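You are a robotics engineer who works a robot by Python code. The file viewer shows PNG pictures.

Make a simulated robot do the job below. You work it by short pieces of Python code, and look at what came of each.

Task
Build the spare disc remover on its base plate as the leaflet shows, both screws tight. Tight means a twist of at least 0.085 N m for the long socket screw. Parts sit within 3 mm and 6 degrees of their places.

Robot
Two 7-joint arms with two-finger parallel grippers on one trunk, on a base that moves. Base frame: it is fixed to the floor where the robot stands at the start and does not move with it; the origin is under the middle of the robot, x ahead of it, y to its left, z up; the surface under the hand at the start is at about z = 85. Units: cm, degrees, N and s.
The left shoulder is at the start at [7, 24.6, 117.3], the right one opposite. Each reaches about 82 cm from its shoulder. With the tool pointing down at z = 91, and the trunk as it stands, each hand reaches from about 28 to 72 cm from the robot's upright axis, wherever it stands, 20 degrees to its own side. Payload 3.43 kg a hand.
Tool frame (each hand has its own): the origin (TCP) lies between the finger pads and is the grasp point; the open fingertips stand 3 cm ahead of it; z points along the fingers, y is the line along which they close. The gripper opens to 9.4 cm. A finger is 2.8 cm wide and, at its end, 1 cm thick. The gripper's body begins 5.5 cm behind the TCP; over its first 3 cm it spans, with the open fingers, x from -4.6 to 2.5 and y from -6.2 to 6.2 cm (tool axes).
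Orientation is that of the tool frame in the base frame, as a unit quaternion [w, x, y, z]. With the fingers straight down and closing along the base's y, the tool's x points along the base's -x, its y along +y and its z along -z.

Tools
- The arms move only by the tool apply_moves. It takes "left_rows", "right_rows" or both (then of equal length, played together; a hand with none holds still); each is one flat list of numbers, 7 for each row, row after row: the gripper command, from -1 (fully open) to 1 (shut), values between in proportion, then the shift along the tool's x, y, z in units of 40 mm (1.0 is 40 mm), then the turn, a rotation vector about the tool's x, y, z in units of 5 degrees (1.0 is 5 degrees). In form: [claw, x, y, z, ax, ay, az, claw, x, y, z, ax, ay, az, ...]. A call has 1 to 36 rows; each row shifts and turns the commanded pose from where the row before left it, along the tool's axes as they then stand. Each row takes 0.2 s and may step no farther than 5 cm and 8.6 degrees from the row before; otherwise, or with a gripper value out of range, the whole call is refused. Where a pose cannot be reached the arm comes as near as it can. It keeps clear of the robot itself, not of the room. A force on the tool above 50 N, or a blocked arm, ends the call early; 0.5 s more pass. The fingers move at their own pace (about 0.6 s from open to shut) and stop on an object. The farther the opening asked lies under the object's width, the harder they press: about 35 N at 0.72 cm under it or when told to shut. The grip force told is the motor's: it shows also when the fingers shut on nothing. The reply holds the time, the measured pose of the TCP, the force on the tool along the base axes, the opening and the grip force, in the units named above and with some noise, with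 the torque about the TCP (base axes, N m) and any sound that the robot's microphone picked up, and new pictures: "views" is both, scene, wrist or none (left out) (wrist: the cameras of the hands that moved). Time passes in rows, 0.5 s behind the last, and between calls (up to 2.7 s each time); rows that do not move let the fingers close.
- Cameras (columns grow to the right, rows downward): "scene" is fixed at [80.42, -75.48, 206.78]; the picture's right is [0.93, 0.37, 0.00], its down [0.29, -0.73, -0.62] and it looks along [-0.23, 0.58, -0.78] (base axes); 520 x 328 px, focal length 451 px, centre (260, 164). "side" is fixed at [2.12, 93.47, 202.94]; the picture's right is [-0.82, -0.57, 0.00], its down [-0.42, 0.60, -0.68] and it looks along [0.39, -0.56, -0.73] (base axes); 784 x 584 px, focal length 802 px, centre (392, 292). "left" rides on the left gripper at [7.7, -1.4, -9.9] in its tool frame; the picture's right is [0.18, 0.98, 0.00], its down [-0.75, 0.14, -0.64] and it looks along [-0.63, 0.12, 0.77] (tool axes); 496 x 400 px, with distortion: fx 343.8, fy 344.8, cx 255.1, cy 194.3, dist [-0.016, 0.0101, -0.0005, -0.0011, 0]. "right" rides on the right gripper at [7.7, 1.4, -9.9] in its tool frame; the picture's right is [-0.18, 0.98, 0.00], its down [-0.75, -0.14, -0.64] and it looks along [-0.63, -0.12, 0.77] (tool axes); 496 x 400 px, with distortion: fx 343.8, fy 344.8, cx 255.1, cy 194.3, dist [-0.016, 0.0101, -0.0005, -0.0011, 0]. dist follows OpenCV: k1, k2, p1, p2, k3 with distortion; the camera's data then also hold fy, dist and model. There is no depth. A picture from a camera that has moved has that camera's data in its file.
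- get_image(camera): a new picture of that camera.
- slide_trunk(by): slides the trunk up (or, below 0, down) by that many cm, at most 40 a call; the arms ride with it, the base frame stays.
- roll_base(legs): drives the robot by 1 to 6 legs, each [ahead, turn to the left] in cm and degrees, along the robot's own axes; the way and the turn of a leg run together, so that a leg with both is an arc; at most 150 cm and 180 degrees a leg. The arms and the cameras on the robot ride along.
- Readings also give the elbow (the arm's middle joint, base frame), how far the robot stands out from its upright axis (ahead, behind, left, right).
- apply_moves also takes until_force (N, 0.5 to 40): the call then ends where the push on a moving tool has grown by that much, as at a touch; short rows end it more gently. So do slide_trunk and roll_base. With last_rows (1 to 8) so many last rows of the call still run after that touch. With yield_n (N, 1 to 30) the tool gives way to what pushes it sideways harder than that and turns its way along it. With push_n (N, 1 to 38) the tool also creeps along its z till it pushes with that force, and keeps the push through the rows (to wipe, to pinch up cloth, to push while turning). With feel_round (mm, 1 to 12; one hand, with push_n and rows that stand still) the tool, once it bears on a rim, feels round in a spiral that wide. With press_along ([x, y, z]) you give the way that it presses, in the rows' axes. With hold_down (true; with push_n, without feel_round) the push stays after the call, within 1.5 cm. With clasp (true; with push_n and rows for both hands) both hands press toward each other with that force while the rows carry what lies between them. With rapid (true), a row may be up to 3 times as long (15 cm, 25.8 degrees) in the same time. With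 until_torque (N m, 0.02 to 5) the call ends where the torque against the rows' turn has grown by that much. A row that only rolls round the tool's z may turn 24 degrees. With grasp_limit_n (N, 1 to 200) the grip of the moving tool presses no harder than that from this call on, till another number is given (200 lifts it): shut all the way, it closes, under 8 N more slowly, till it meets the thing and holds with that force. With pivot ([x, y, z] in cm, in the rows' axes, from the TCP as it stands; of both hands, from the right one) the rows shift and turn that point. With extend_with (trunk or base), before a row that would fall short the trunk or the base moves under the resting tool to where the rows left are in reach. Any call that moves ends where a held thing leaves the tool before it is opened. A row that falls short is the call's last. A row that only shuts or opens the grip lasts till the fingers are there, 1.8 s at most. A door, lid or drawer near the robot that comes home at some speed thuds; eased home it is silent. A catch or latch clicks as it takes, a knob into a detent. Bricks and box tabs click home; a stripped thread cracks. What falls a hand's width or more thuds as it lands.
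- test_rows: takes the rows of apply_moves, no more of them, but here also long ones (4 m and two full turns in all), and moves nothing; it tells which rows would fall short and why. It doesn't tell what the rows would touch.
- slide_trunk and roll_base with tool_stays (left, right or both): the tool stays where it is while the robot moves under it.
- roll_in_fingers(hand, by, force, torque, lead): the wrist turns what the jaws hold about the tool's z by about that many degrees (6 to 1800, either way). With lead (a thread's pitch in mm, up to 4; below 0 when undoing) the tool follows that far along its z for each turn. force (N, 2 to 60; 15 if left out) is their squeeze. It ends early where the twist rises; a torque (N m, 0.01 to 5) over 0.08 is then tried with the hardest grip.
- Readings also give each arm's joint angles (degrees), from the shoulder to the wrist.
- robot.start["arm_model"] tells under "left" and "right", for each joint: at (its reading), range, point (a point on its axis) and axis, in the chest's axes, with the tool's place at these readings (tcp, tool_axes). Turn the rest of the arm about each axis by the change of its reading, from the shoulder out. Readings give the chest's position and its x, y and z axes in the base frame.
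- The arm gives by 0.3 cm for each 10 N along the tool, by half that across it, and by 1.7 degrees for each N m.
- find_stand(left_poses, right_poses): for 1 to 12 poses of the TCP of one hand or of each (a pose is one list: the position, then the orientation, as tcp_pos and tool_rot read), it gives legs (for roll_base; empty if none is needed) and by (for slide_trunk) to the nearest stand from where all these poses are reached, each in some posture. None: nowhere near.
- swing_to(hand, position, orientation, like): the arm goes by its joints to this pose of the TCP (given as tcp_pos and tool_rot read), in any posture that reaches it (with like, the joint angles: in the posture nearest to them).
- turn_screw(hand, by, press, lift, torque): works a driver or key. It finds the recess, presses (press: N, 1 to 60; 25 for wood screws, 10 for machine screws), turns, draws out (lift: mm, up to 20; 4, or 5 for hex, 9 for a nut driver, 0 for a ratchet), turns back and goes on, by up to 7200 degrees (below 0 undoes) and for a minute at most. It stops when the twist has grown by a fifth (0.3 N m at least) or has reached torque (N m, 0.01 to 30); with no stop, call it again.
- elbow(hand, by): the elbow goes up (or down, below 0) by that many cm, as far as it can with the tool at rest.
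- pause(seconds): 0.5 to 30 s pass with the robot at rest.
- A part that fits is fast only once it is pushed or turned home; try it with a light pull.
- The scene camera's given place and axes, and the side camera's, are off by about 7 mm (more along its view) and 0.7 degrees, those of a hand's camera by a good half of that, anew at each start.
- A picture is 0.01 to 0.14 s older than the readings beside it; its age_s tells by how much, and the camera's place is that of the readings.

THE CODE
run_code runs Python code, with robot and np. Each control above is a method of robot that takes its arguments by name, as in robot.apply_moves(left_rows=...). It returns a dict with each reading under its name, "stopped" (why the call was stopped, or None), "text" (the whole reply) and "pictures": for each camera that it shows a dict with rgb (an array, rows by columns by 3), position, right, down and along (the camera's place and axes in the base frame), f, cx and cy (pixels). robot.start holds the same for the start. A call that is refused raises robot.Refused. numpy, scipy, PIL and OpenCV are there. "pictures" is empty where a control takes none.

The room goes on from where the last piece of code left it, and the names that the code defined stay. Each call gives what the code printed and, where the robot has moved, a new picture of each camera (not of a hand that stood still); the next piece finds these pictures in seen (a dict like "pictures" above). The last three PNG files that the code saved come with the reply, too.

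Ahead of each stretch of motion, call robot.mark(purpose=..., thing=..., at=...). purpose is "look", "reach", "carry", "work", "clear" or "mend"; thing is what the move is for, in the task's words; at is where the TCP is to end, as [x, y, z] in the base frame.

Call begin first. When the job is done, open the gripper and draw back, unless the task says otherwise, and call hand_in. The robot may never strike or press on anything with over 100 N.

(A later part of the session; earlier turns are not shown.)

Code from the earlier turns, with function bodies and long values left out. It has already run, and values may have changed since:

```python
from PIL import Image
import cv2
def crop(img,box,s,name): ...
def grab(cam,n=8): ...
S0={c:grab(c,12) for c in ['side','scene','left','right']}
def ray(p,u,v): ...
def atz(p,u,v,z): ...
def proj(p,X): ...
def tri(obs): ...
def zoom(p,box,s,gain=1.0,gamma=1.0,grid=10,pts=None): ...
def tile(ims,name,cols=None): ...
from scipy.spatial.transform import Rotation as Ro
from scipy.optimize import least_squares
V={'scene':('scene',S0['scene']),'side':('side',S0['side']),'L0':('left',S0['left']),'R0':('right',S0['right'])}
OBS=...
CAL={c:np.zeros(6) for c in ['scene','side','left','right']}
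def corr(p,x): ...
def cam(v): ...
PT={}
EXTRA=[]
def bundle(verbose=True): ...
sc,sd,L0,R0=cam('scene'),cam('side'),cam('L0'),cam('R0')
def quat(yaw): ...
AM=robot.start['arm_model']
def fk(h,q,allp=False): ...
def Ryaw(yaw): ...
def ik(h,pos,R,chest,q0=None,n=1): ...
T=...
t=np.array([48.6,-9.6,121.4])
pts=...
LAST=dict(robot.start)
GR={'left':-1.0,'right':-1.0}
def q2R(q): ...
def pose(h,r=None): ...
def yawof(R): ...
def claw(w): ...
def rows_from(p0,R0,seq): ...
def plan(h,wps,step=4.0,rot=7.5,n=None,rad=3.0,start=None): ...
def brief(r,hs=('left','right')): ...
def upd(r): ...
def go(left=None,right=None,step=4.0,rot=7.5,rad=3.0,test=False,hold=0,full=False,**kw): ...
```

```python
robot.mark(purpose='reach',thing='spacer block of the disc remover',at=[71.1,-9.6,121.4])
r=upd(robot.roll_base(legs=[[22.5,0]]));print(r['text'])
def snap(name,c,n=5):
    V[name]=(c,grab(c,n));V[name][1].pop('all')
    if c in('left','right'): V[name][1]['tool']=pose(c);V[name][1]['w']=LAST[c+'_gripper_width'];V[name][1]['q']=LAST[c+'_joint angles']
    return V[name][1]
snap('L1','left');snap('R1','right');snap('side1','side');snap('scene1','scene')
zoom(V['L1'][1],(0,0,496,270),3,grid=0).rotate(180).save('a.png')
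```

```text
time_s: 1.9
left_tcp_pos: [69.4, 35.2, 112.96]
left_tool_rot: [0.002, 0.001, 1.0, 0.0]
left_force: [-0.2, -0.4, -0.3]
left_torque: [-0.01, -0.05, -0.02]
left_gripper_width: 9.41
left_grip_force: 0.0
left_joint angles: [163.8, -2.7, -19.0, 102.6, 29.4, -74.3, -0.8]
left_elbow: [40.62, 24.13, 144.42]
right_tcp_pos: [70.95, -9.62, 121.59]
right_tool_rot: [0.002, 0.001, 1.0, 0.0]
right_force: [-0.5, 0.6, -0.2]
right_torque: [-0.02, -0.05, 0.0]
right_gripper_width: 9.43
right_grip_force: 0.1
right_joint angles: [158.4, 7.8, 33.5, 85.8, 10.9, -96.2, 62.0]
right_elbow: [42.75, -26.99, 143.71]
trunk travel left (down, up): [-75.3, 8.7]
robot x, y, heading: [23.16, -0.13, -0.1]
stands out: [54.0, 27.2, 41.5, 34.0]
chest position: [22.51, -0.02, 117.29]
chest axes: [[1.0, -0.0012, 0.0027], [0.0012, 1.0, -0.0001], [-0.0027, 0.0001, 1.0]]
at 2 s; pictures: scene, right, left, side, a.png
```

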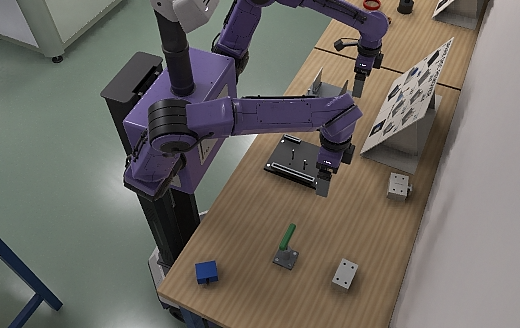

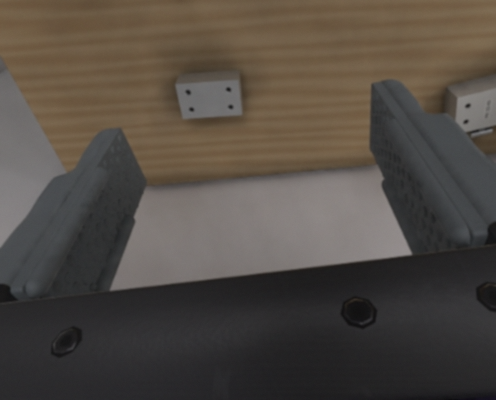

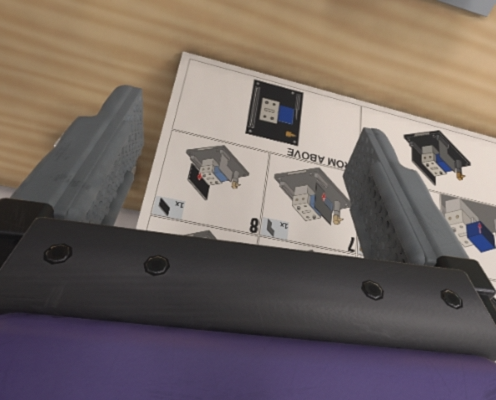

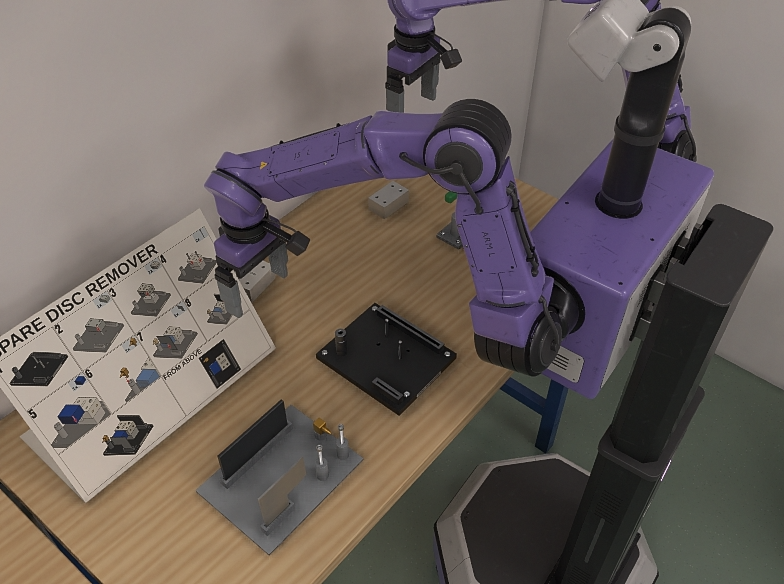

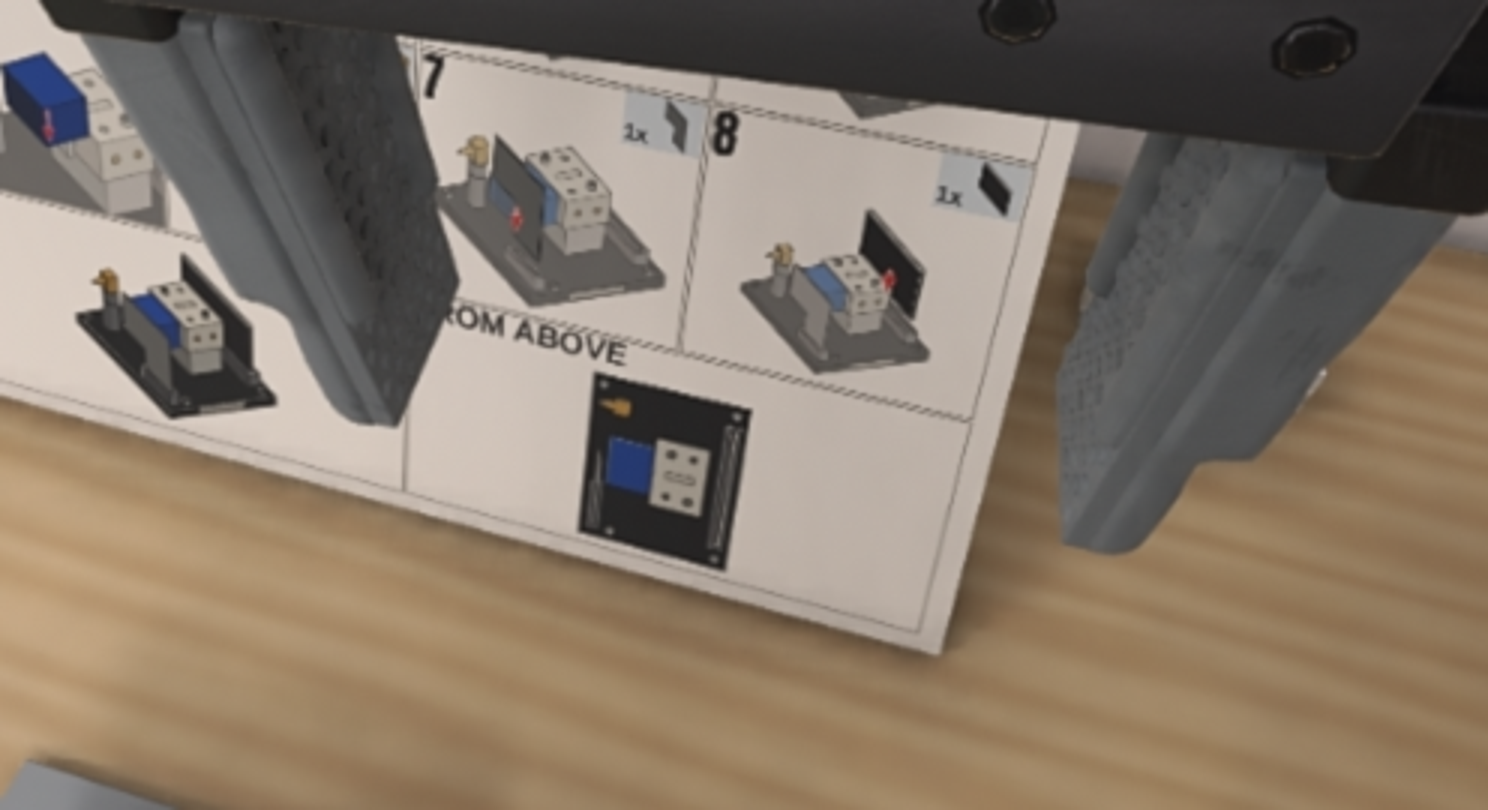

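```python
src=np.float32([[303.3,93.0],[254.3,80.0],[246,134],[297.7,145.3]])
dst=np.float32([[50,1050],[890,1050],[890,50],[50,50]])
H=cv2.getPerspectiveTransform(src,dst)
w=cv2.warpPerspective(V['L1'][1]['rgb'],H,(940,1100),flags=cv2.INTER_CUBIC)
Image.fromarray(np.clip(255*(np.clip(w,0,255)/255)**.7,0,255).astype(np.uint8)).resize((564,660)).save('a.png')
tile([zoom(V['L1'][1],(395,120,496,260),6,gamma=.8,grid=0).rotate(180),zoom(V['L1'][1],(175,135,350,240),5,gamma=.8,grid=0).rotate(180)],'b.png')
def blob(v,u0,v0,r=4,dark=True,it=4):
    g=np.asarray(V[v][1]['rgb'] if isinstance(v,str) else v['rgb'],float).mean(2)
    for _ in range(it):
        R=int(np.ceil(r*1.4))+1;ui,vi=int(round(u0)),int(round(v0))
        ys,xs=np.mgrid[max(0,vi-R):min(g.shape[0],vi+R+1),max(0,ui-R):min(g.shape[1],ui+R+1)]
        a=g[ys,xs];d=np.hypot(xs-u0,ys-v0);bg=np.median(a[(d>r)&(d<r*1.4+1)])
        w=(bg-a) if dark else (a-bg);w=w*(d<=r);m=w.max();w=np.clip((w-.25*m)/(.35*m),0,1)
        u0,v0=(w*xs).sum()/w.sum(),(w*ys).sum()/w.sum()
    return (round(u0,2),round(v0,2))
def auto(v,names,rad=0.45,dark=True):
    c=cam(v);OBS.setdefault(v,{})
    for n in names:
        uv=proj(c,PT[n])[0];r=max(2.5,rad*c['f']/np.linalg.norm(PT[n]-c['position']))
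        OBS[v][n]=blob(v,*uv,r=r,dark=dark);print(v,n,OBS[v][n],np.round(OBS[v][n]-uv,1))
auto('R1',['spNL','spNR','spFL','spFR','cyNR','cyFR'],rad=.6)
tile([zoom(V['side1'][1],(310,295,460,420),5,gamma=.6),zoom(V['R1'][1],(426,65,496,150),7,gamma=.8)],'c.png')
```

```text
R1 spNL (np.float64(228.15), np.float64(89.0)) [-0.1  0. ]
R1 spNR (np.float64(187.82), np.float64(91.79)) [-0.4  0. ]
R1 spFL (np.float64(230.31), np.float64(106.45)) [-0.2  0.1]
R1 spFR (np.float64(191.18), np.float64(109.0)) [-0.6  0.2]
R1 cyNR (np.float64(467.54), np.float64(105.37)) [0.9 0.3]
R1 cyFR (np.float64(465.52), np.float64(121.29)) [0.6 0.7]
at 2 s; pictures: a.png, b.png, c.png
```

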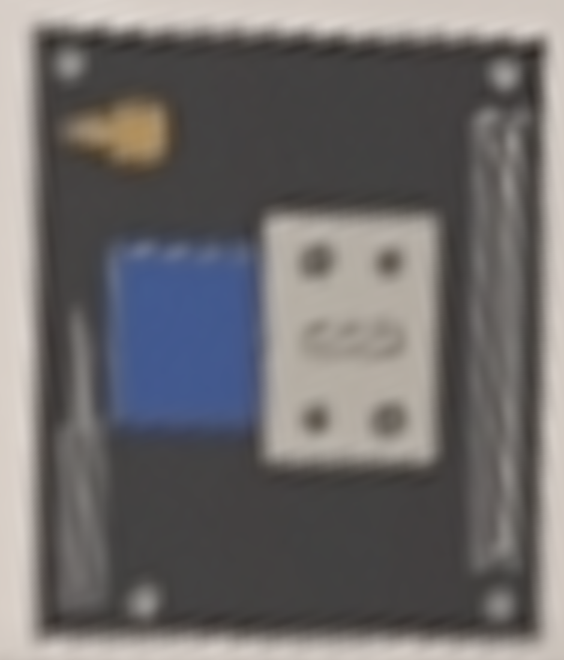

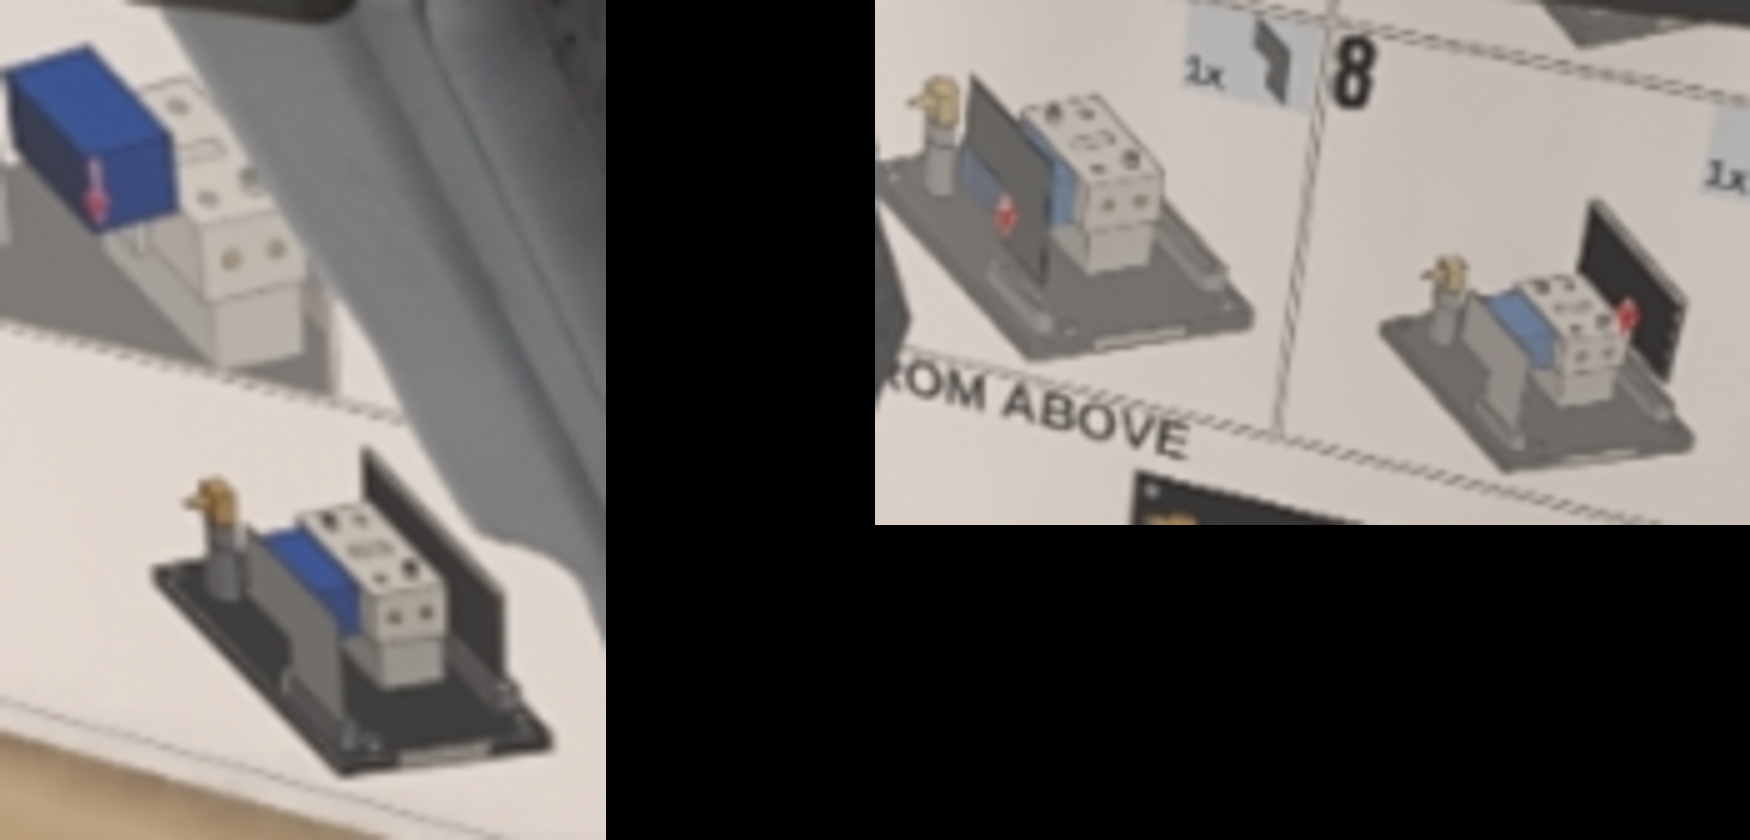

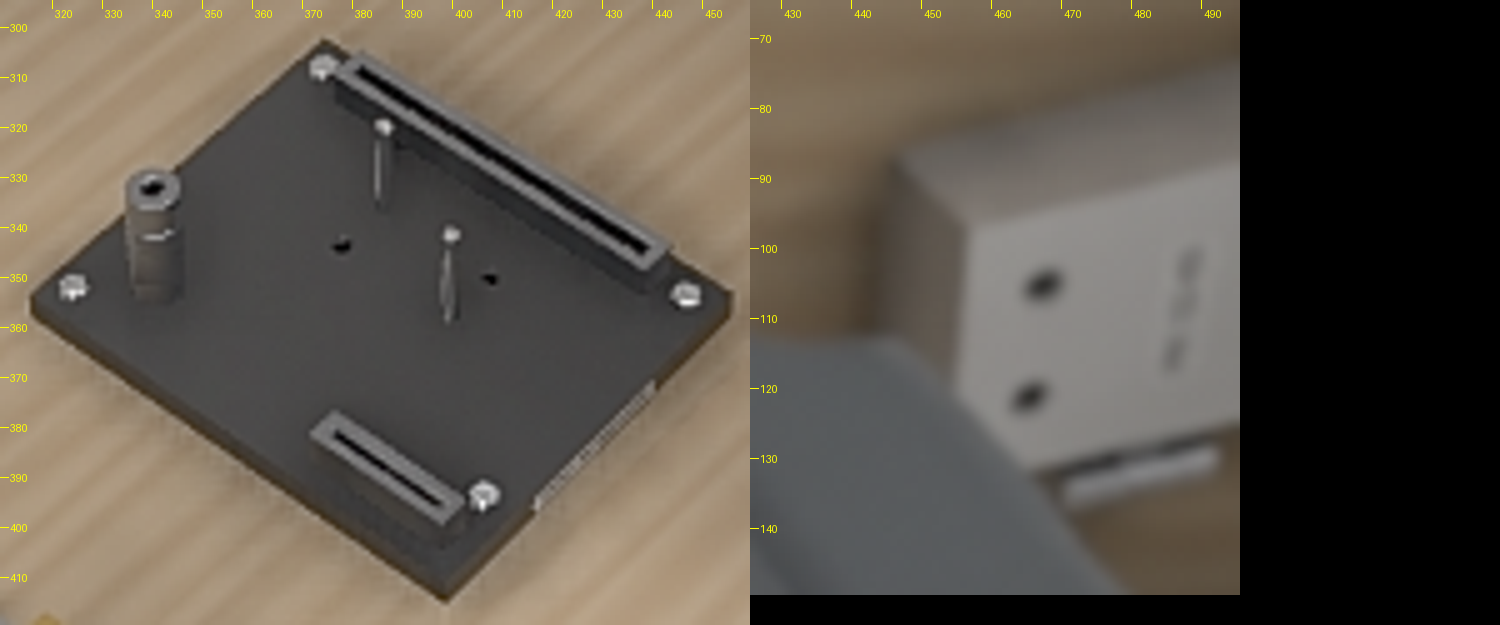

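```python
OBS['side1']={}
OBS['side'].update(pinB=(386.3,319.8),bFR=(374.2,308),post=(340.1,332.2),ls0=(439,344.8),ls1=(381.3,307.9),ss0=(397.8,396),ss1=(376,380.8))
OBS['scene'].update(post=(325.2,145.2));OBS['L0'].update(ls1=(18.7,125.5),ss0=(146.8,15.2),ss1=(144.2,68));OBS['R0'].update(ls1=(427.5,89.3));OBS['scene'].update(ls0=(273,164))
del OBS['side1']
bundle(['spNL','spNR','spFL','spFR','post'])
def rect(ns):
    a,b,c,d=[PT[n] for n in ns];v=(a-b)+(c-d);return (a+b+c+d)/4,np.degrees(np.arctan2(v[1],v[0]))
c,ang=rect(['spNL','spNR','spFL','spFR']);print(c,ang)
robot.mark(purpose='reach',thing='spacer block of the disc remover',at=[c[0],c[1],c[2]+.4])
go(right=[((c[0],c[1],103),ang-90,None),((c[0],c[1],95),ang-90,None)],rad=6)
snap('R2','right');auto('R2',['spNL','spNR','spFL','spFR'],rad=.6)
```

```text
scene rms 0.09 {}
side rms 0.12 {}
L0 rms 0.16 {}
R0 rms 0.11 {}
R1 rms 0.09 {}
scene [-0.38  0.07 -0.36 -0.61 -0.24  0.39] sd [0.43 0.45 0.49 0.2  0.18 0.19]
side [ 0.18  0.07  0.55  0.29 -0.09 -0.56] sd [0.41 0.4  0.52 0.17 0.17 0.18]
left [ 0.13  0.18 -0.71 -0.28 -0.12  0.01] sd [0.22 0.21 0.41 0.24 0.23 0.18]
right [ 0.02 -0.06  1.09  0.2  -0.06  0.04] sd [0.21 0.21 0.41 0.22 0.22 0.17]
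post [63.59 22.18 92.02] [0.34 0.24 0.4 ]
spFL [ 83.1  -15.31  88.49] [0.37 0.26 0.43]
spFR [ 82.52 -20.49  88.42] [0.37 0.27 0.43]
spNL [ 80.75 -15.04  88.42] [0.37 0.26 0.43]
spNR [ 80.14 -20.19  88.46] [0.37 0.27 0.43]
[ 81.63 -17.76  88.45] 83.41113731253799
rows 10 | every row is in reach
t 4.4 stopped None
  right [ 82.18 -18.02  94.55] yaw -6.77 tilt [-0.11  0.01] F [-0.4, -0.3, -0.2] T [-0.01, 0.01, 0.0] w 9.43 g 0.1 q [124.2, 7.7, 20.5, 75.9, -9.3, -63.2, 45.7]
R2 spNL (np.float64(319.41), np.float64(73.9)) [10.3 10. ]
R2 spNR (np.float64(204.07), np.float64(95.29)) [ 9.  10.1]
R2 spFL (np.float64(313.72), np.float64(109.74)) [-0.1 -3.7]
R2 spFR (np.float64(218.39), np.float64(123.74)) [ 9.3 -7.3]
at 4 s; pictures: scene, right, side
```

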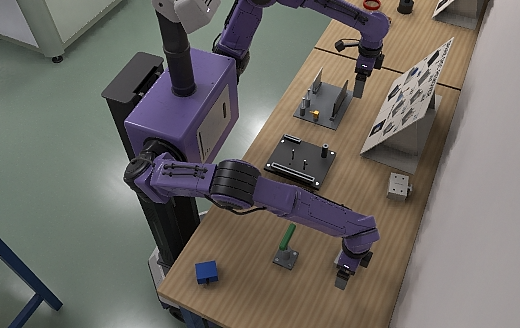

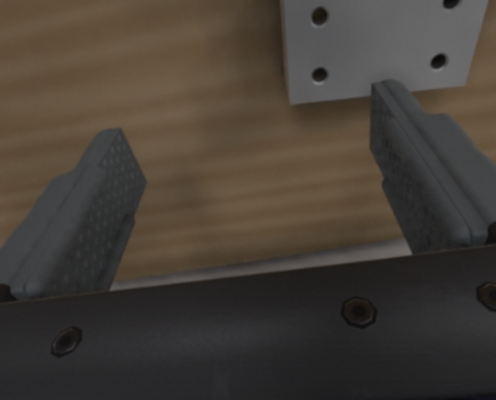

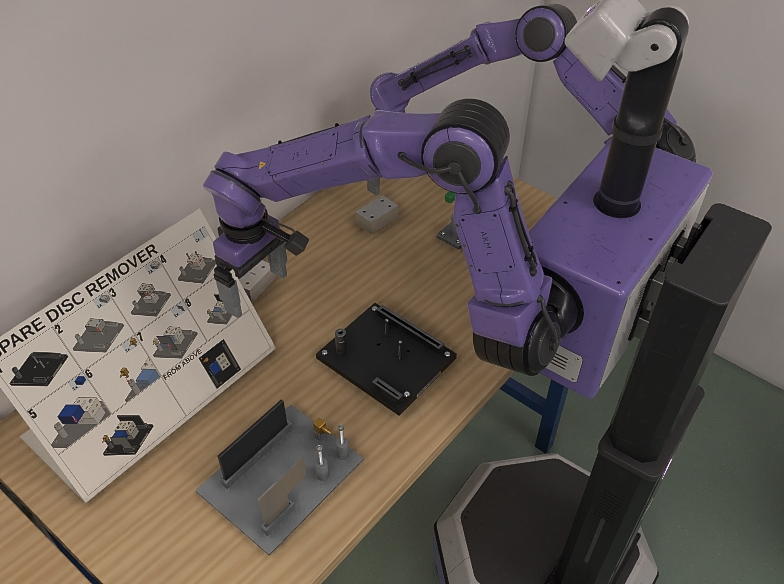

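```python
del OBS['R2']
print(LAST['text'])
a=V['R2'][1];snap('R2b','right');b=V['R2b'][1];print(a['position'],b['position'],seen['right']['position'])
snap('side2','side');snap('scene2','scene')
tile([zoom(a,(250,0,496,130),3),zoom(b,(250,0,496,130),3)],'a.png')
d=np.abs(V['side2'][1]['rgb']-V['side1'][1]['rgb']).max(2);Image.fromarray(np.clip(d*5,0,255).astype(np.uint8)).save('b.png')
```

```text
time_s: 4.4
left_tcp_pos: [69.77, 35.11, 112.79]
left_tool_rot: [-0.001, 0.0, 1.0, 0.0]
left_force: [0.6, 0.0, -0.4]
left_torque: [-0.03, 0.0, -0.01]
left_gripper_width: 9.41
left_grip_force: 0.1
left_joint angles: [163.8, -2.7, -19.0, 102.6, 29.4, -74.4, -0.8]
left_elbow: [40.58, 24.18, 144.39]
right_tcp_pos: [82.18, -18.02, 94.55]
right_tool_rot: [-0.001, 0.059, 0.998, 0.0]
right_force: [-0.4, -0.3, -0.2]
right_torque: [-0.01, 0.01, 0.0]
right_gripper_width: 9.43
right_grip_force: 0.1
right_joint angles: [124.2, 7.7, 20.5, 75.9, -9.3, -63.2, 45.7]
right_elbow: [55.2, -27.53, 131.34]
right joints allow a turn about the tool's z of: [150.0, -250.0]
trunk travel left (down, up): [-75.3, 8.7]
robot x, y, heading: [23.16, -0.13, -0.1]
stands out: [65.3, 27.2, 41.4, 34.1]
chest position: [22.75, -0.03, 117.31]
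chest axes: [[1.0, -0.0012, -0.0001], [0.0012, 1.0, 0.0], [0.0001, 0.0, 1.0]]
[ 74.47 -15.57 104.54] [ 74.47 -15.57 104.54] [ 74.47 -15.57 104.54]
at 4 s; pictures: a.png, b.png
```

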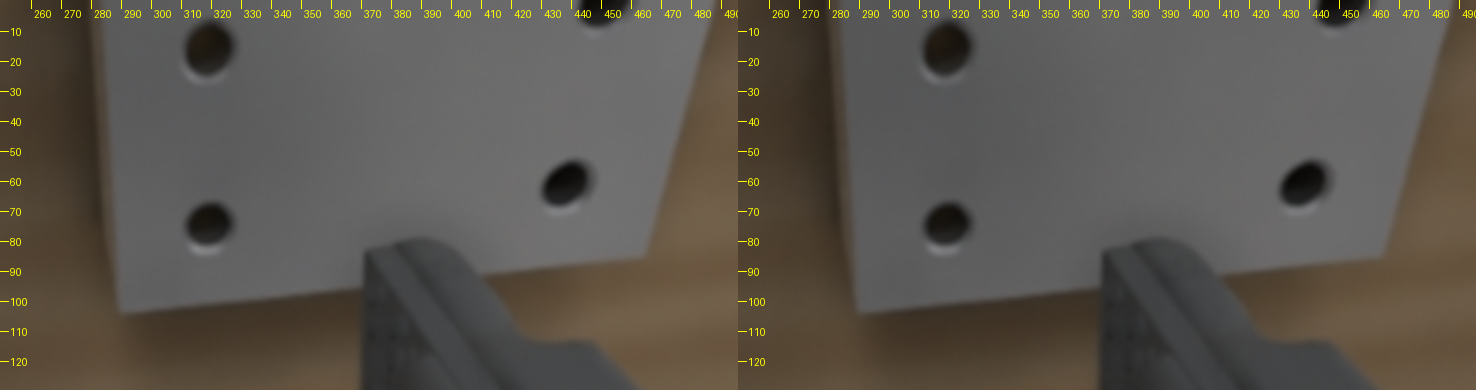

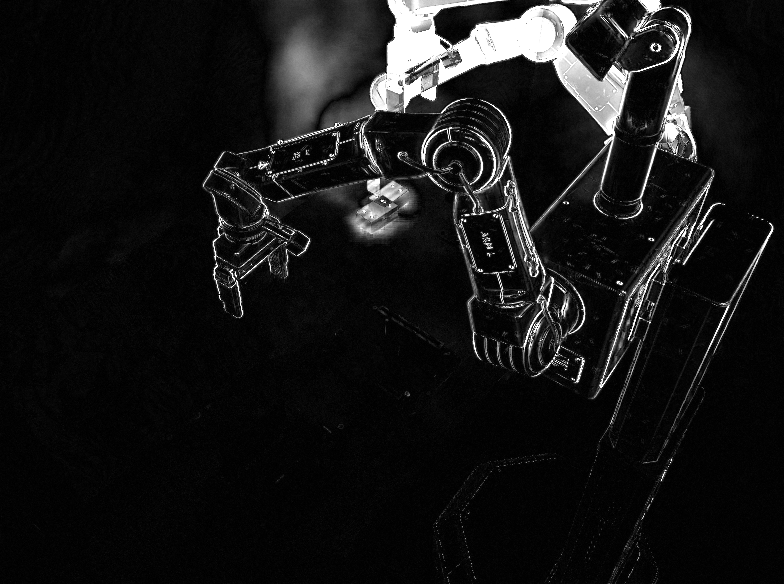

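```python
V['L0'][1]['tool']=pose('left',robot.start);V['R0'][1]['tool']=pose('right',robot.start)
def toolcam(h,cal=None,v=None):
    p=V[v or {'left':'L0','right':'R0'}[h]][1];t,R=p['tool'];q=dict(p)
    q['position']=R.T@(p['position']-t)
    for k in('right','down','along'): q[k]=R.T@p[k]
    return corr(q,CAL[h] if cal is None else cal)
for v in ('R0','R1','R2','L0','L1'):
    q=toolcam(V[v][0],np.zeros(6),v);print(v,q['position'],q['along']*100,q['right']*100)
tips=np.array([(1.4,-4.7,3),(-1.4,-4.7,3),(1.4,4.7,3),(-1.4,4.7,3)])
for h in('right','left'):
    print(h,proj(toolcam(h,np.zeros(6)),tips).ravel(),proj(toolcam(h),tips).ravel())
tile([zoom(V['R1'][1],(85,115,165,215),6,gamma=.6),zoom(V['R1'][1],(345,70,425,170),6,gamma=.6),zoom(V['side2'][1],(345,170,425,250),6,gamma=.7),zoom(V['L1'][1],(90,70,170,170),6,gamma=.7),zoom(V['L1'][1],(325,115,405,215),6,gamma=.7)],'a.png',3)
```

```text
R0 [ 7.88  1.56 -9.99] [-63.17 -11.86  76.61] [-18.5   98.27  -0.04]
R1 [  7.77   1.43 -10.01] [-63.11 -11.86  76.66] [-18.26  98.32   0.18]
R2 [ 7.96  1.52 -9.97] [-63.01 -11.71  76.76] [-18.22  98.33   0.04]
L0 [ 7.63 -1.71 -9.88] [-63.03  11.77  76.74] [18.54 98.27  0.16]
L1 [ 7.83 -1.49 -9.91] [-63.04  11.75  76.74] [18.41 98.29  0.07]
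right [139.9  134.14 162.91 184.42 362.32  95.79 361.64 153.99] [130.64 132.18 156.32 186.3  371.17  90.08 369.5  153.46]
left [151.03  92.13 151.33 151.7  376.52 131.82 352.62 183.02] [153.81  91.25 153.95 148.14 368.93 128.96 346.8  178.23]
at 4 s; pictures: a.png
```

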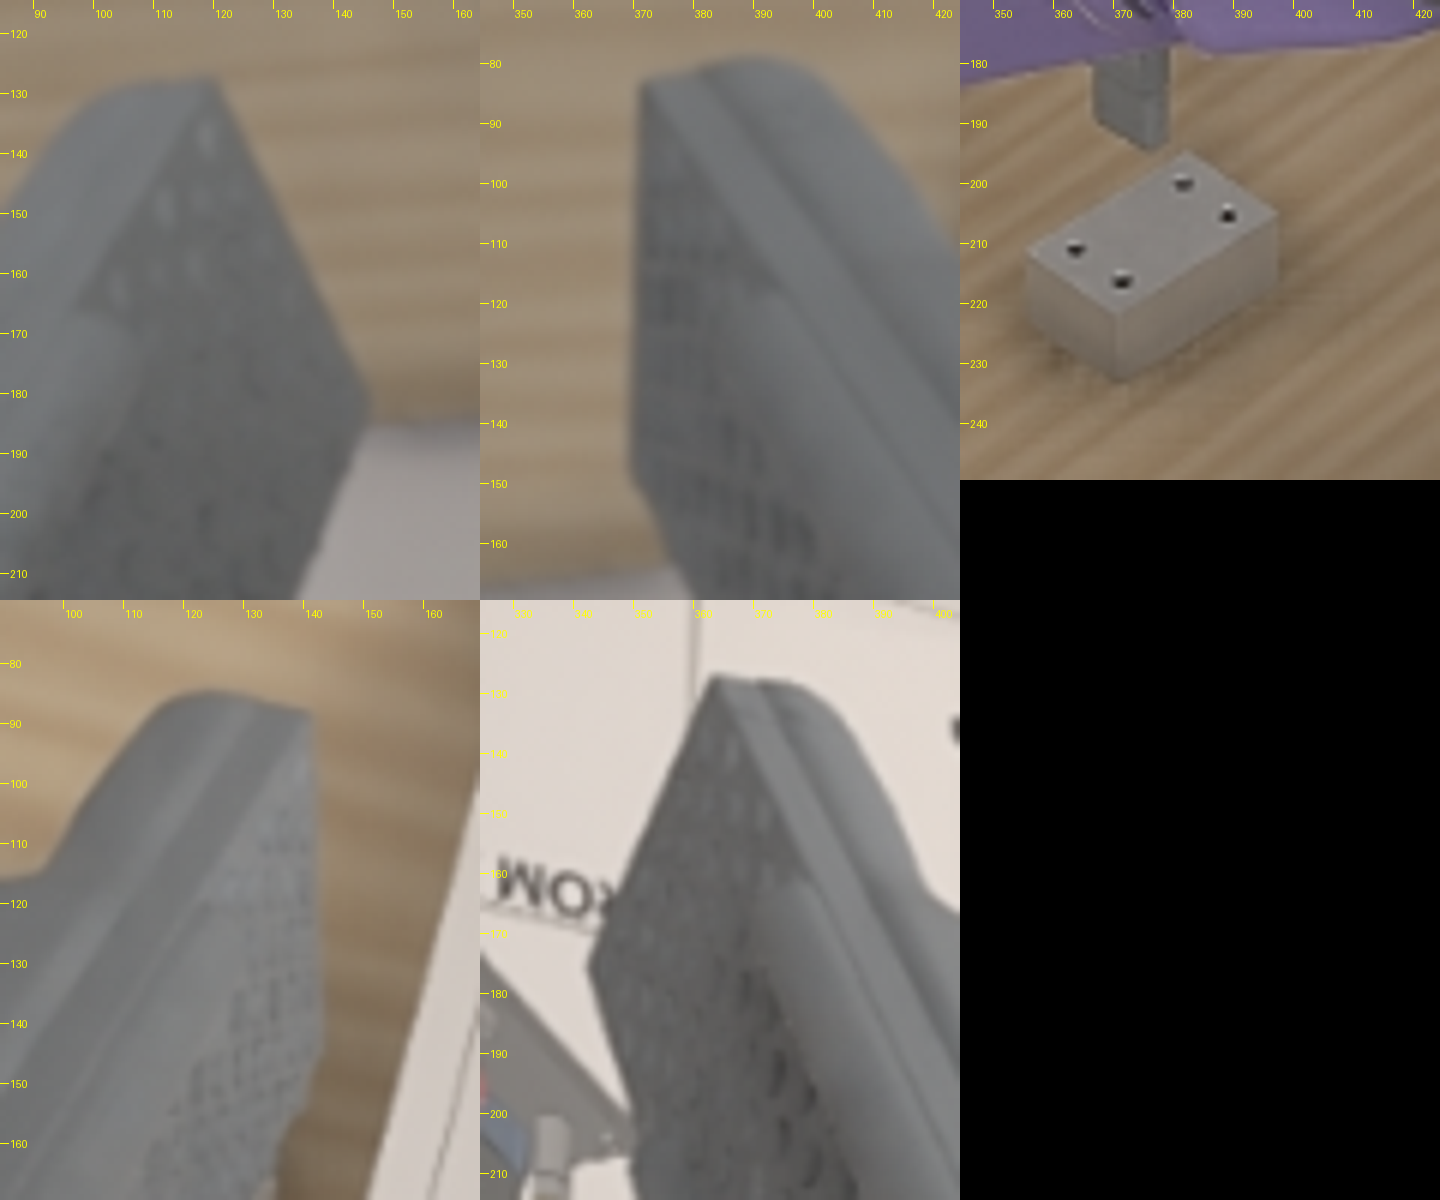

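```python
def nomcam(h):
    s=1 if h=='right' else -1
    p=dict(V['R0' if h=='right' else 'L0'][1]);al=np.array([-.6306,-s*.1178,.7671]);al/=np.linalg.norm(al)
    ri=np.array([-s*.1178,.6306,0]);ri/=np.linalg.norm(ri)
    p.update(position=np.array([7.72,s*1.44,-9.9]),along=al,right=ri,down=np.cross(al,ri));return p
NOM={h:nomcam(h) for h in('left','right')}
TIPO={'right':np.array([(120.8,126.8),(146.5,181.5),(371,82.5),(369,148)]),'left':np.array([(141.7,87.8),(143.5,144),(363,126.6),(342.2,175.5)])}
def ftip(x):
    tp=np.array([(x[12],-4.71,x[13]),(-x[12],-4.71,x[13]),(x[12],4.71,x[13]),(-x[12],4.71,x[13])]);r=[]
    for i,h in enumerate(('left','right')):
        c=x[6*i:6*i+6];r+=list((proj(corr(NOM[h],c),tp)-TIPO[h]).ravel()/.5)+list(c/[.4,.4,.8,.3,.3,.3])
    return r+[(x[12]-1.4)/.1,(x[13]-3)/.05]
s=least_squares(ftip,np.r_[np.zeros(12),1.4,3]);print(s.x,s.fun)
def tipres(Pp,C):
    return np.concatenate([(proj(corr(NOM[h],C[h]),tips*[1,4.71/4.7,1])-TIPO[h]).ravel()/.8 for h in TIPO])
EXTRA[:]=[tipres]
OBS['R2']=dict(sqNR=(319.1,17.2),sqFR=(318.9,75.3),sqFL=(438.6,61.6))
OBS['side'].update(sqFR=(381.8,199.8),sqNR=(389.1,205),sqFL=(363.7,210.7),sqNL=(371.5,216))
def flat(Pp,C):
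    z=np.mean([Pp[n][2] for n in('spNL','spNR','spFL','spFR')])
    return [(Pp[n][2]-z)/.02 for n in('spNL','spNR','spFL','spFR','sqNR','sqFR','sqFL')]+[(Pp[a][2]-Pp[b][2])/.03 for a,b in(('bFL','bFR'),('bFL','bNL'),('bNL','bNR'),('pinA','pinB'),('holeA','holeB'),('tFL','tNR'),('tNL','tFR'),('tNR','tFR'))]
EXTRA.append(flat)
bundle()
LC=[robot.get_image(camera='left')['pictures']['left']['position']];print(LC)
```

```text
[ 0.19  0.32 -0.29 -0.08 -0.05 -0.09  0.29  0.01  1.46  0.13  0.04 -0.04  1.35  3.  ] [ 0.46 -0.29 -0.41  0.67  0.35 -0.18 -0.48 -0.12  0.47  0.81 -0.36 -0.26 -0.18 -0.31 -0.96 -0.24  0.96  0.05 -0.04  1.05  0.19 -1.    0.73  0.02  1.83  0.42
  0.12 -0.14 -0.52 -0.  ]
scene rms 0.09 {}
side rms 0.15 {}
L0 rms 0.17 {}
R0 rms 0.10 {}
R1 rms 0.12 {}
R2 rms 0.08 {}
scene [-0.18 -0.1   0.48 -0.64 -0.17  0.25] sd [0.36 0.41 0.32 0.15 0.15 0.13]
side [ 0.09  0.05  1.11  0.22 -0.2  -0.59] sd [0.35 0.35 0.37 0.13 0.13 0.14]
left [ 0.17  0.25 -0.37 -0.36  0.01 -0.01] sd [0.05 0.06 0.06 0.21 0.16 0.12]
right [0.23 0.04 1.43 0.28 0.22 0.04] sd [0.04 0.04 0.05 0.14 0.13 0.11]
bFL [66.13 24.51 86.79] [0.1  0.09 0.14]
bFR [65.15 10.46 86.78] [0.09 0.09 0.14]
bNL [48.53 23.4  86.79] [0.08 0.08 0.14]
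bNR [47.64 11.68 86.79] [0.09 0.11 0.14]
cyFR [91.06 16.06 88.63] [0.13 0.11 0.15]
cyNL [88.22 21.01 88.61] [0.14 0.12 0.17]
cyNR [88.7  15.86 88.61] [0.12 0.11 0.15]
holeA [54.12 15.02 86.41] [0.08 0.09 0.14]
holeB [59.42 17.02 86.42] [0.08 0.09 0.14]
kFL [ 66.48 -15.63  86.37] [0.11 0.1  0.19]
kNR [ 62.28 -19.34  86.28] [0.1  0.11 0.2 ]
key [ 64.39 -17.55  97.95] [0.09 0.09 0.13]
ls0 [49.44 11.65 87.96] [0.09 0.11 0.16]
ls1 [63.27 10.68 88.04] [0.09 0.09 0.15]
noz [55.81 38.4  89.67] [0.11 0.1  0.17]
pinA [54.24 17.41 91.16] [0.07 0.08 0.12]
pinB [59.23 14.66 91.16] [0.07 0.08 0.12]
post [63.78 22.46 91.97] [0.1  0.1  0.16]
s1 [50.49 39.17 94.06] [0.09 0.09 0.16]
s2 [50.84 44.11 94.13] [0.1  0.1  0.16]
spFL [ 83.27 -14.83  88.43] [0.1  0.09 0.13]
spFR [ 82.68 -19.97  88.43] [0.11 0.1  0.13]
spNL [ 80.91 -14.56  88.43] [0.1  0.09 0.13]
spNR [ 80.32 -19.69  88.43] [0.1  0.09 0.13]
sqFL [82.59 -9.5  88.43] [0.08 0.07 0.13]
sqFR [ 81.65 -14.58  88.43] [0.08 0.05 0.13]
sqNR [ 79.34 -14.14  88.43] [0.06 0.05 0.13]
ss0 [48.9  25.35 87.88] [0.12 0.12 0.3 ]
ss1 [53.9  25.03 88.02] [0.14 0.12 0.31]
tFL [65.66 58.23 85.47] [0.14 0.15 0.16]
tFR [64.16 36.44 85.47] [0.11 0.1  0.15]
tNL [48.96 59.38 85.46] [0.12 0.16 0.15]
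tNR [47.36 37.63 85.47] [0.09 0.1  0.16]
[array([ 61.97,  33.83, 122.73])]
at 4 s; pictures: none, as the robot has not moved
```

```python
PT['sqNL']=PT['sqFL']+PT['sqNR']-PT['sqFR']
c,ang=rect(['sqNL','sqNR','sqFL','sqFR']);print(c,ang)
robot.mark(purpose='reach',thing='spacer block of the disc remover',at=[c[0],c[1],88.9])
go(right=[((c[0],c[1],92.6),ang-90,None)],step=3)
snap('R3','right');auto('R3',['sqNL','sqNR','sqFL','sqFR'],rad=.6)
LC.append(robot.get_image(camera='left')['pictures']['left']['position']);print(LC,LAST['left_tcp_pos'])
zoom(V['R3'][1],(140,50,380,190),5,gamma=.7,pts=proj(cam('R3'),[PT[n] for n in['sqNL','sqNR','sqFL','sqFR']])).save('a.png')
```

```text
[ 80.96 -11.82  88.43] 79.50738866152778
rows 4 | every row is in reach
t 5.7 stopped None
  right [ 80.83 -11.8   92.76] yaw -10.44 tilt [-0.24 -0.09] F [0.0, 0.6, -0.6] T [0.0, 0.02, -0.01] w 9.43 g 0.1 q [122.6, 0.4, 22.5, 76.0, -8.5, -60.4, 54.8]
R3 sqNL (np.float64(318.12), np.float64(60.78)) [ 10.7 -33. ]
R3 sqNR (np.float64(177.76), np.float64(112.13)) [-6.2 -2.9]
R3 sqFL (np.float64(314.41), np.float64(161.65)) [ 2.8 18. ]
R3 sqFR (np.float64(190.55), np.float64(153.54)) [-8.9 -7.6]
[array([ 61.97,  33.83, 122.73]), array([ 61.98,  33.84, 122.72])] [69.77, 35.13, 112.78]
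at 6 s; pictures: scene, right, side, a.png
```

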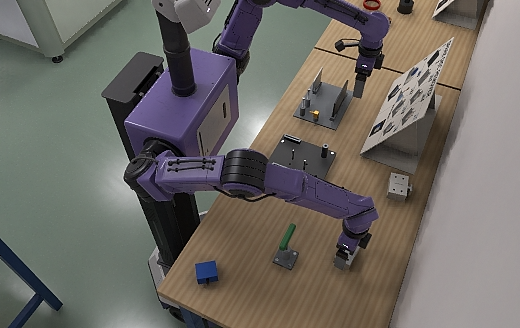

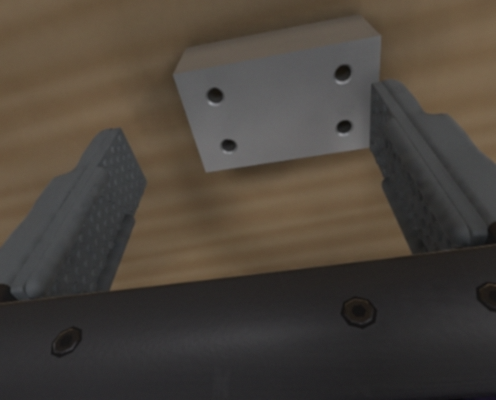

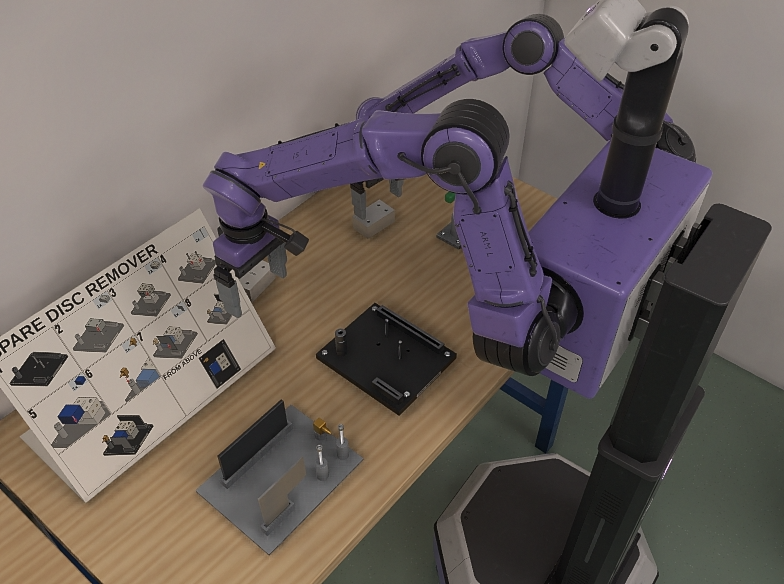

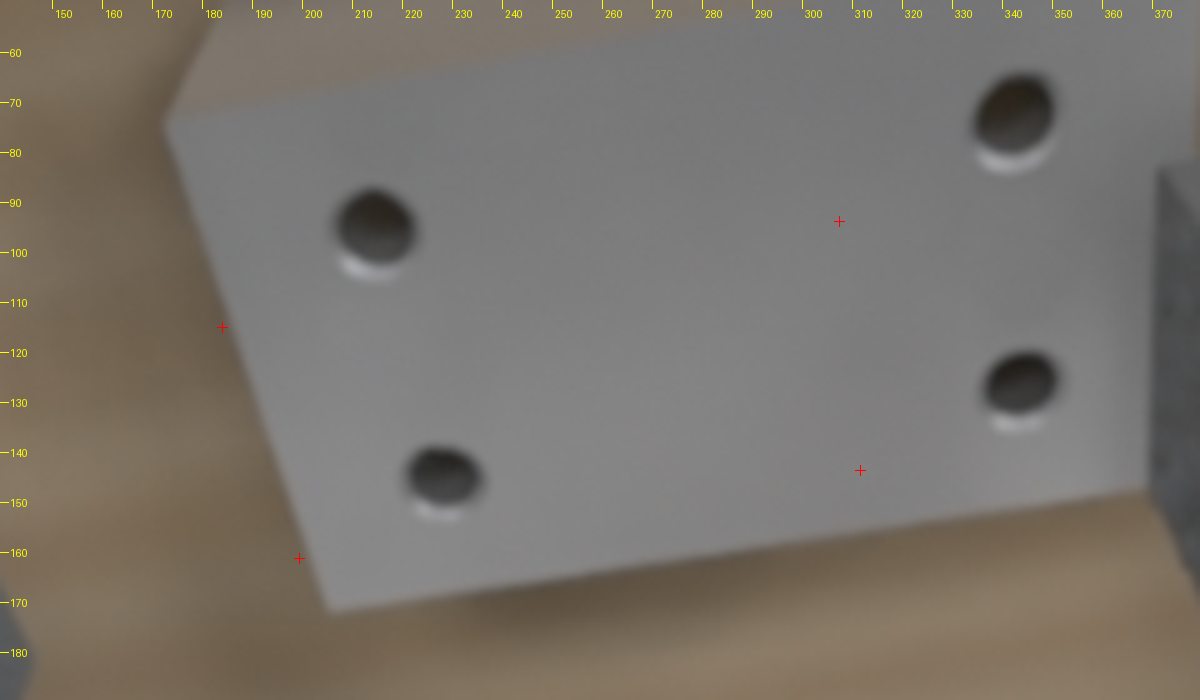

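```python
del OBS['R3']
r=upd(robot.pause(seconds=0.6));brief(r)
snap('R4','right');snap('side4','side')
for v in('R3','R4'):
    print(V[v][1]['position'],[tuple(map(float,blob(v,*uv,r=11))) for uv in[(342,73),(214,96),(343,127),(228,145)]])
zoom(V['side4'][1],(340,170,420,250),8,gamma=.7).save('a.png')
```

```text
t 6.3 stopped None
  left [ 69.77  35.12 112.78] yaw -0.00 tilt [-0.11  0.  ] F [-0.7, 0.2, 0.7] T [-0.03, 0.02, 0.01] w 9.41 g 0.1 q [163.8, -2.7, -19.0, 102.6, 29.4, -74.4, -0.8]
  right [ 80.82 -11.79  92.74] yaw -10.44 tilt [-0.24 -0.09] F [0.1, 1.0, 0.1] T [0.01, -0.04, 0.0] w 9.43 g 0.1 q [122.6, 0.4, 22.6, 76.0, -8.5, -60.4, 54.8]
[ 73.25  -8.87 102.72] [(342.59, 71.97), (214.82, 94.56), (343.8, 125.9), (228.35, 144.54)]
[ 73.25  -8.87 102.71] [(341.98, 72.45), (214.34, 95.17), (343.18, 126.41), (227.76, 145.09)]
at 6 s; pictures: scene, side, a.png
```

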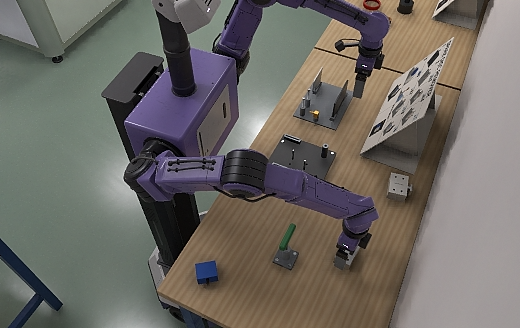

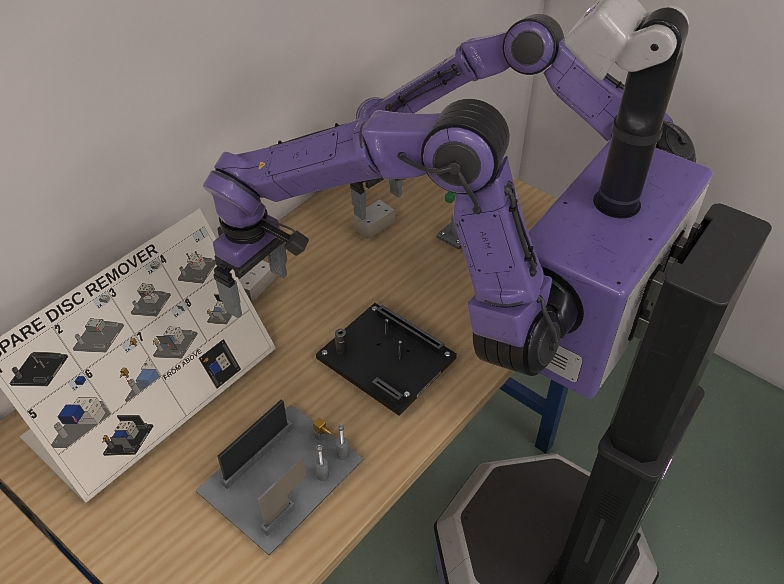

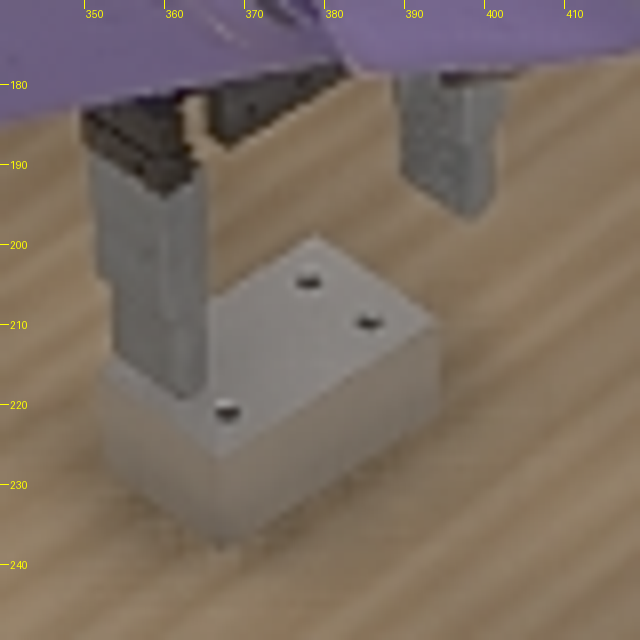

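```python
def chest(r=None):
    r=r or LAST;return np.array(r['chest position']),np.array(r['chest axes']).T
def fkw(h,q,r=None):
    c,A=chest(r);p,R=fk(h,q);return c+A@p,A@R
def camtool(p,h):
    N=NOM[h];Rc=np.stack([p['right'],p['down'],p['along']],1);Rn=np.stack([N['right'],N['down'],N['along']],1)
    R=Rc@Rn.T;U,_,Vt=np.linalg.svd(R);R=U@Vt
    return np.array(p['position'])-R@N['position'],R
for v in('R2','R3','R4'):
    p=V[v][1];a=fkw('right',p['q']);b=camtool(p,'right');print(v,'tcp',p['tool'][0],round(yawof(p['tool'][1]),2),'fk',a[0],round(yawof(a[1]),2),np.degrees(a[1][:2,2]),'cam',b[0],round(yawof(b[1]),2),np.degrees(b[1][:2,2]))
for v in('L0','R0','L1','R1'):
    p=V[v][1];b=camtool(p,V[v][0]);print(v,'tcp',p['tool'][0],'cam',b[0],round(yawof(b[1]),2),np.degrees(b[1][:2,2]))
print(fkw('left',LAST['left_joint angles'])[0],pose('left')[0],camtool(robot.get_image(camera='left')['pictures']['left'],'left')[0])
OBS['R4']=dict(srNL=(341.6,74.3),srNR=(214.1,96.9),srFL=(342.9,128),srFR=(227.6,146.6))
OBS['side'].update(srFR=(378,204.4),srNR=(385.6,209.5),srNL=(367.9,220.6))
bundle(['srNL','srNR','srFR'])
for n,uv in OBS['R4'].items(): PT[n]=atz(cam('R4'),*uv,PT['spNL'][2]);print(n,PT[n])
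print(rect(['srNL','srNR','srFL','srFR']),np.linalg.norm(PT['srNL']-PT['srNR']),np.linalg.norm(PT['srNL']-PT['srFL']))
print([atz(cam('R4'),u,v,PT['spNL'][2]) for u,v in[(171.7,74.8),(204.8,172.7),(381,36)]])
```

```text
R2 tcp [ 82.18 -18.02  94.55] -6.77 fk [ 82.04 -18.04  94.6 ] -6.61 [-0.15  0.03] cam [ 81.94 -17.9   94.62] -6.68 [-0.16 -0.  ]
R3 tcp [ 80.83 -11.8   92.76] -10.44 fk [ 80.66 -11.78  92.84] -10.37 [-0.16 -0.16] cam [ 80.56 -11.71  92.81] -10.42 [-0.15 -0.15]
R4 tcp [ 80.82 -11.79  92.74] -10.44 fk [ 80.65 -11.69  92.86] -10.31 [-0.16 -0.08] cam [ 80.56 -11.7   92.79] -10.39 [-0.16 -0.1 ]
L0 tcp [ 46.84  35.33 112.76] cam [ 46.93  35.06 112.73] -0.01 [0.11 0.02]
R0 tcp [ 48.61  -9.62 121.39] cam [ 48.46  -9.51 121.49] -0.08 [0.09 0.  ]
L1 tcp [ 69.4   35.2  112.96] cam [ 69.29  35.15 112.97] -0.09 [ 0.21 -0.04]
R1 tcp [ 70.95  -9.62 121.59] cam [ 70.9   -9.64 121.71] -0.06 [ 0.26 -0.11]
[ 69.69  35.18 112.82] [ 69.77  35.12 112.78] [ 69.72  35.27 112.84]
scene rms 0.09 {}
side rms 0.14 {}
L0 rms 0.17 {}
R0 rms 0.10 {}
R1 rms 0.12 {}
R2 rms 0.08 {}
R4 rms 0.03 {}
scene [-0.19 -0.08  0.51 -0.64 -0.18  0.26] sd [0.36 0.4  0.32 0.15 0.15 0.13]
side [ 0.07  0.04  1.14  0.22 -0.19 -0.59] sd [0.34 0.35 0.37 0.13 0.13 0.14]
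left [ 0.18  0.26 -0.37 -0.33  0.   -0.01] sd [0.05 0.06 0.06 0.2  0.16 0.12]
right [0.24 0.05 1.44 0.31 0.21 0.03] sd [0.04 0.04 0.05 0.13 0.13 0.11]
srFR [ 81.46 -13.06  88.33] [0.16 0.11 0.27]
srNL [80.03 -7.57 88.35] [0.09 0.05 0.17]
srNR [ 79.08 -12.6   88.41] [0.11 0.1  0.25]
srNL [80.   -7.58 88.42]
srNR [ 79.08 -12.6   88.42]
srFL [82.32 -8.01 88.42]
srFR [ 81.41 -13.03  88.42]
(array([ 80.7 , -10.3 ,  88.42]), np.float64(79.61932221783374)) 5.102132207072141 2.365206200365468
[array([ 77.67, -13.75,  88.42]), array([ 82.34, -14.62,  88.42]), array([79.12, -5.95, 88.42])]
at 6 s; pictures: none, as the robot has not moved
```

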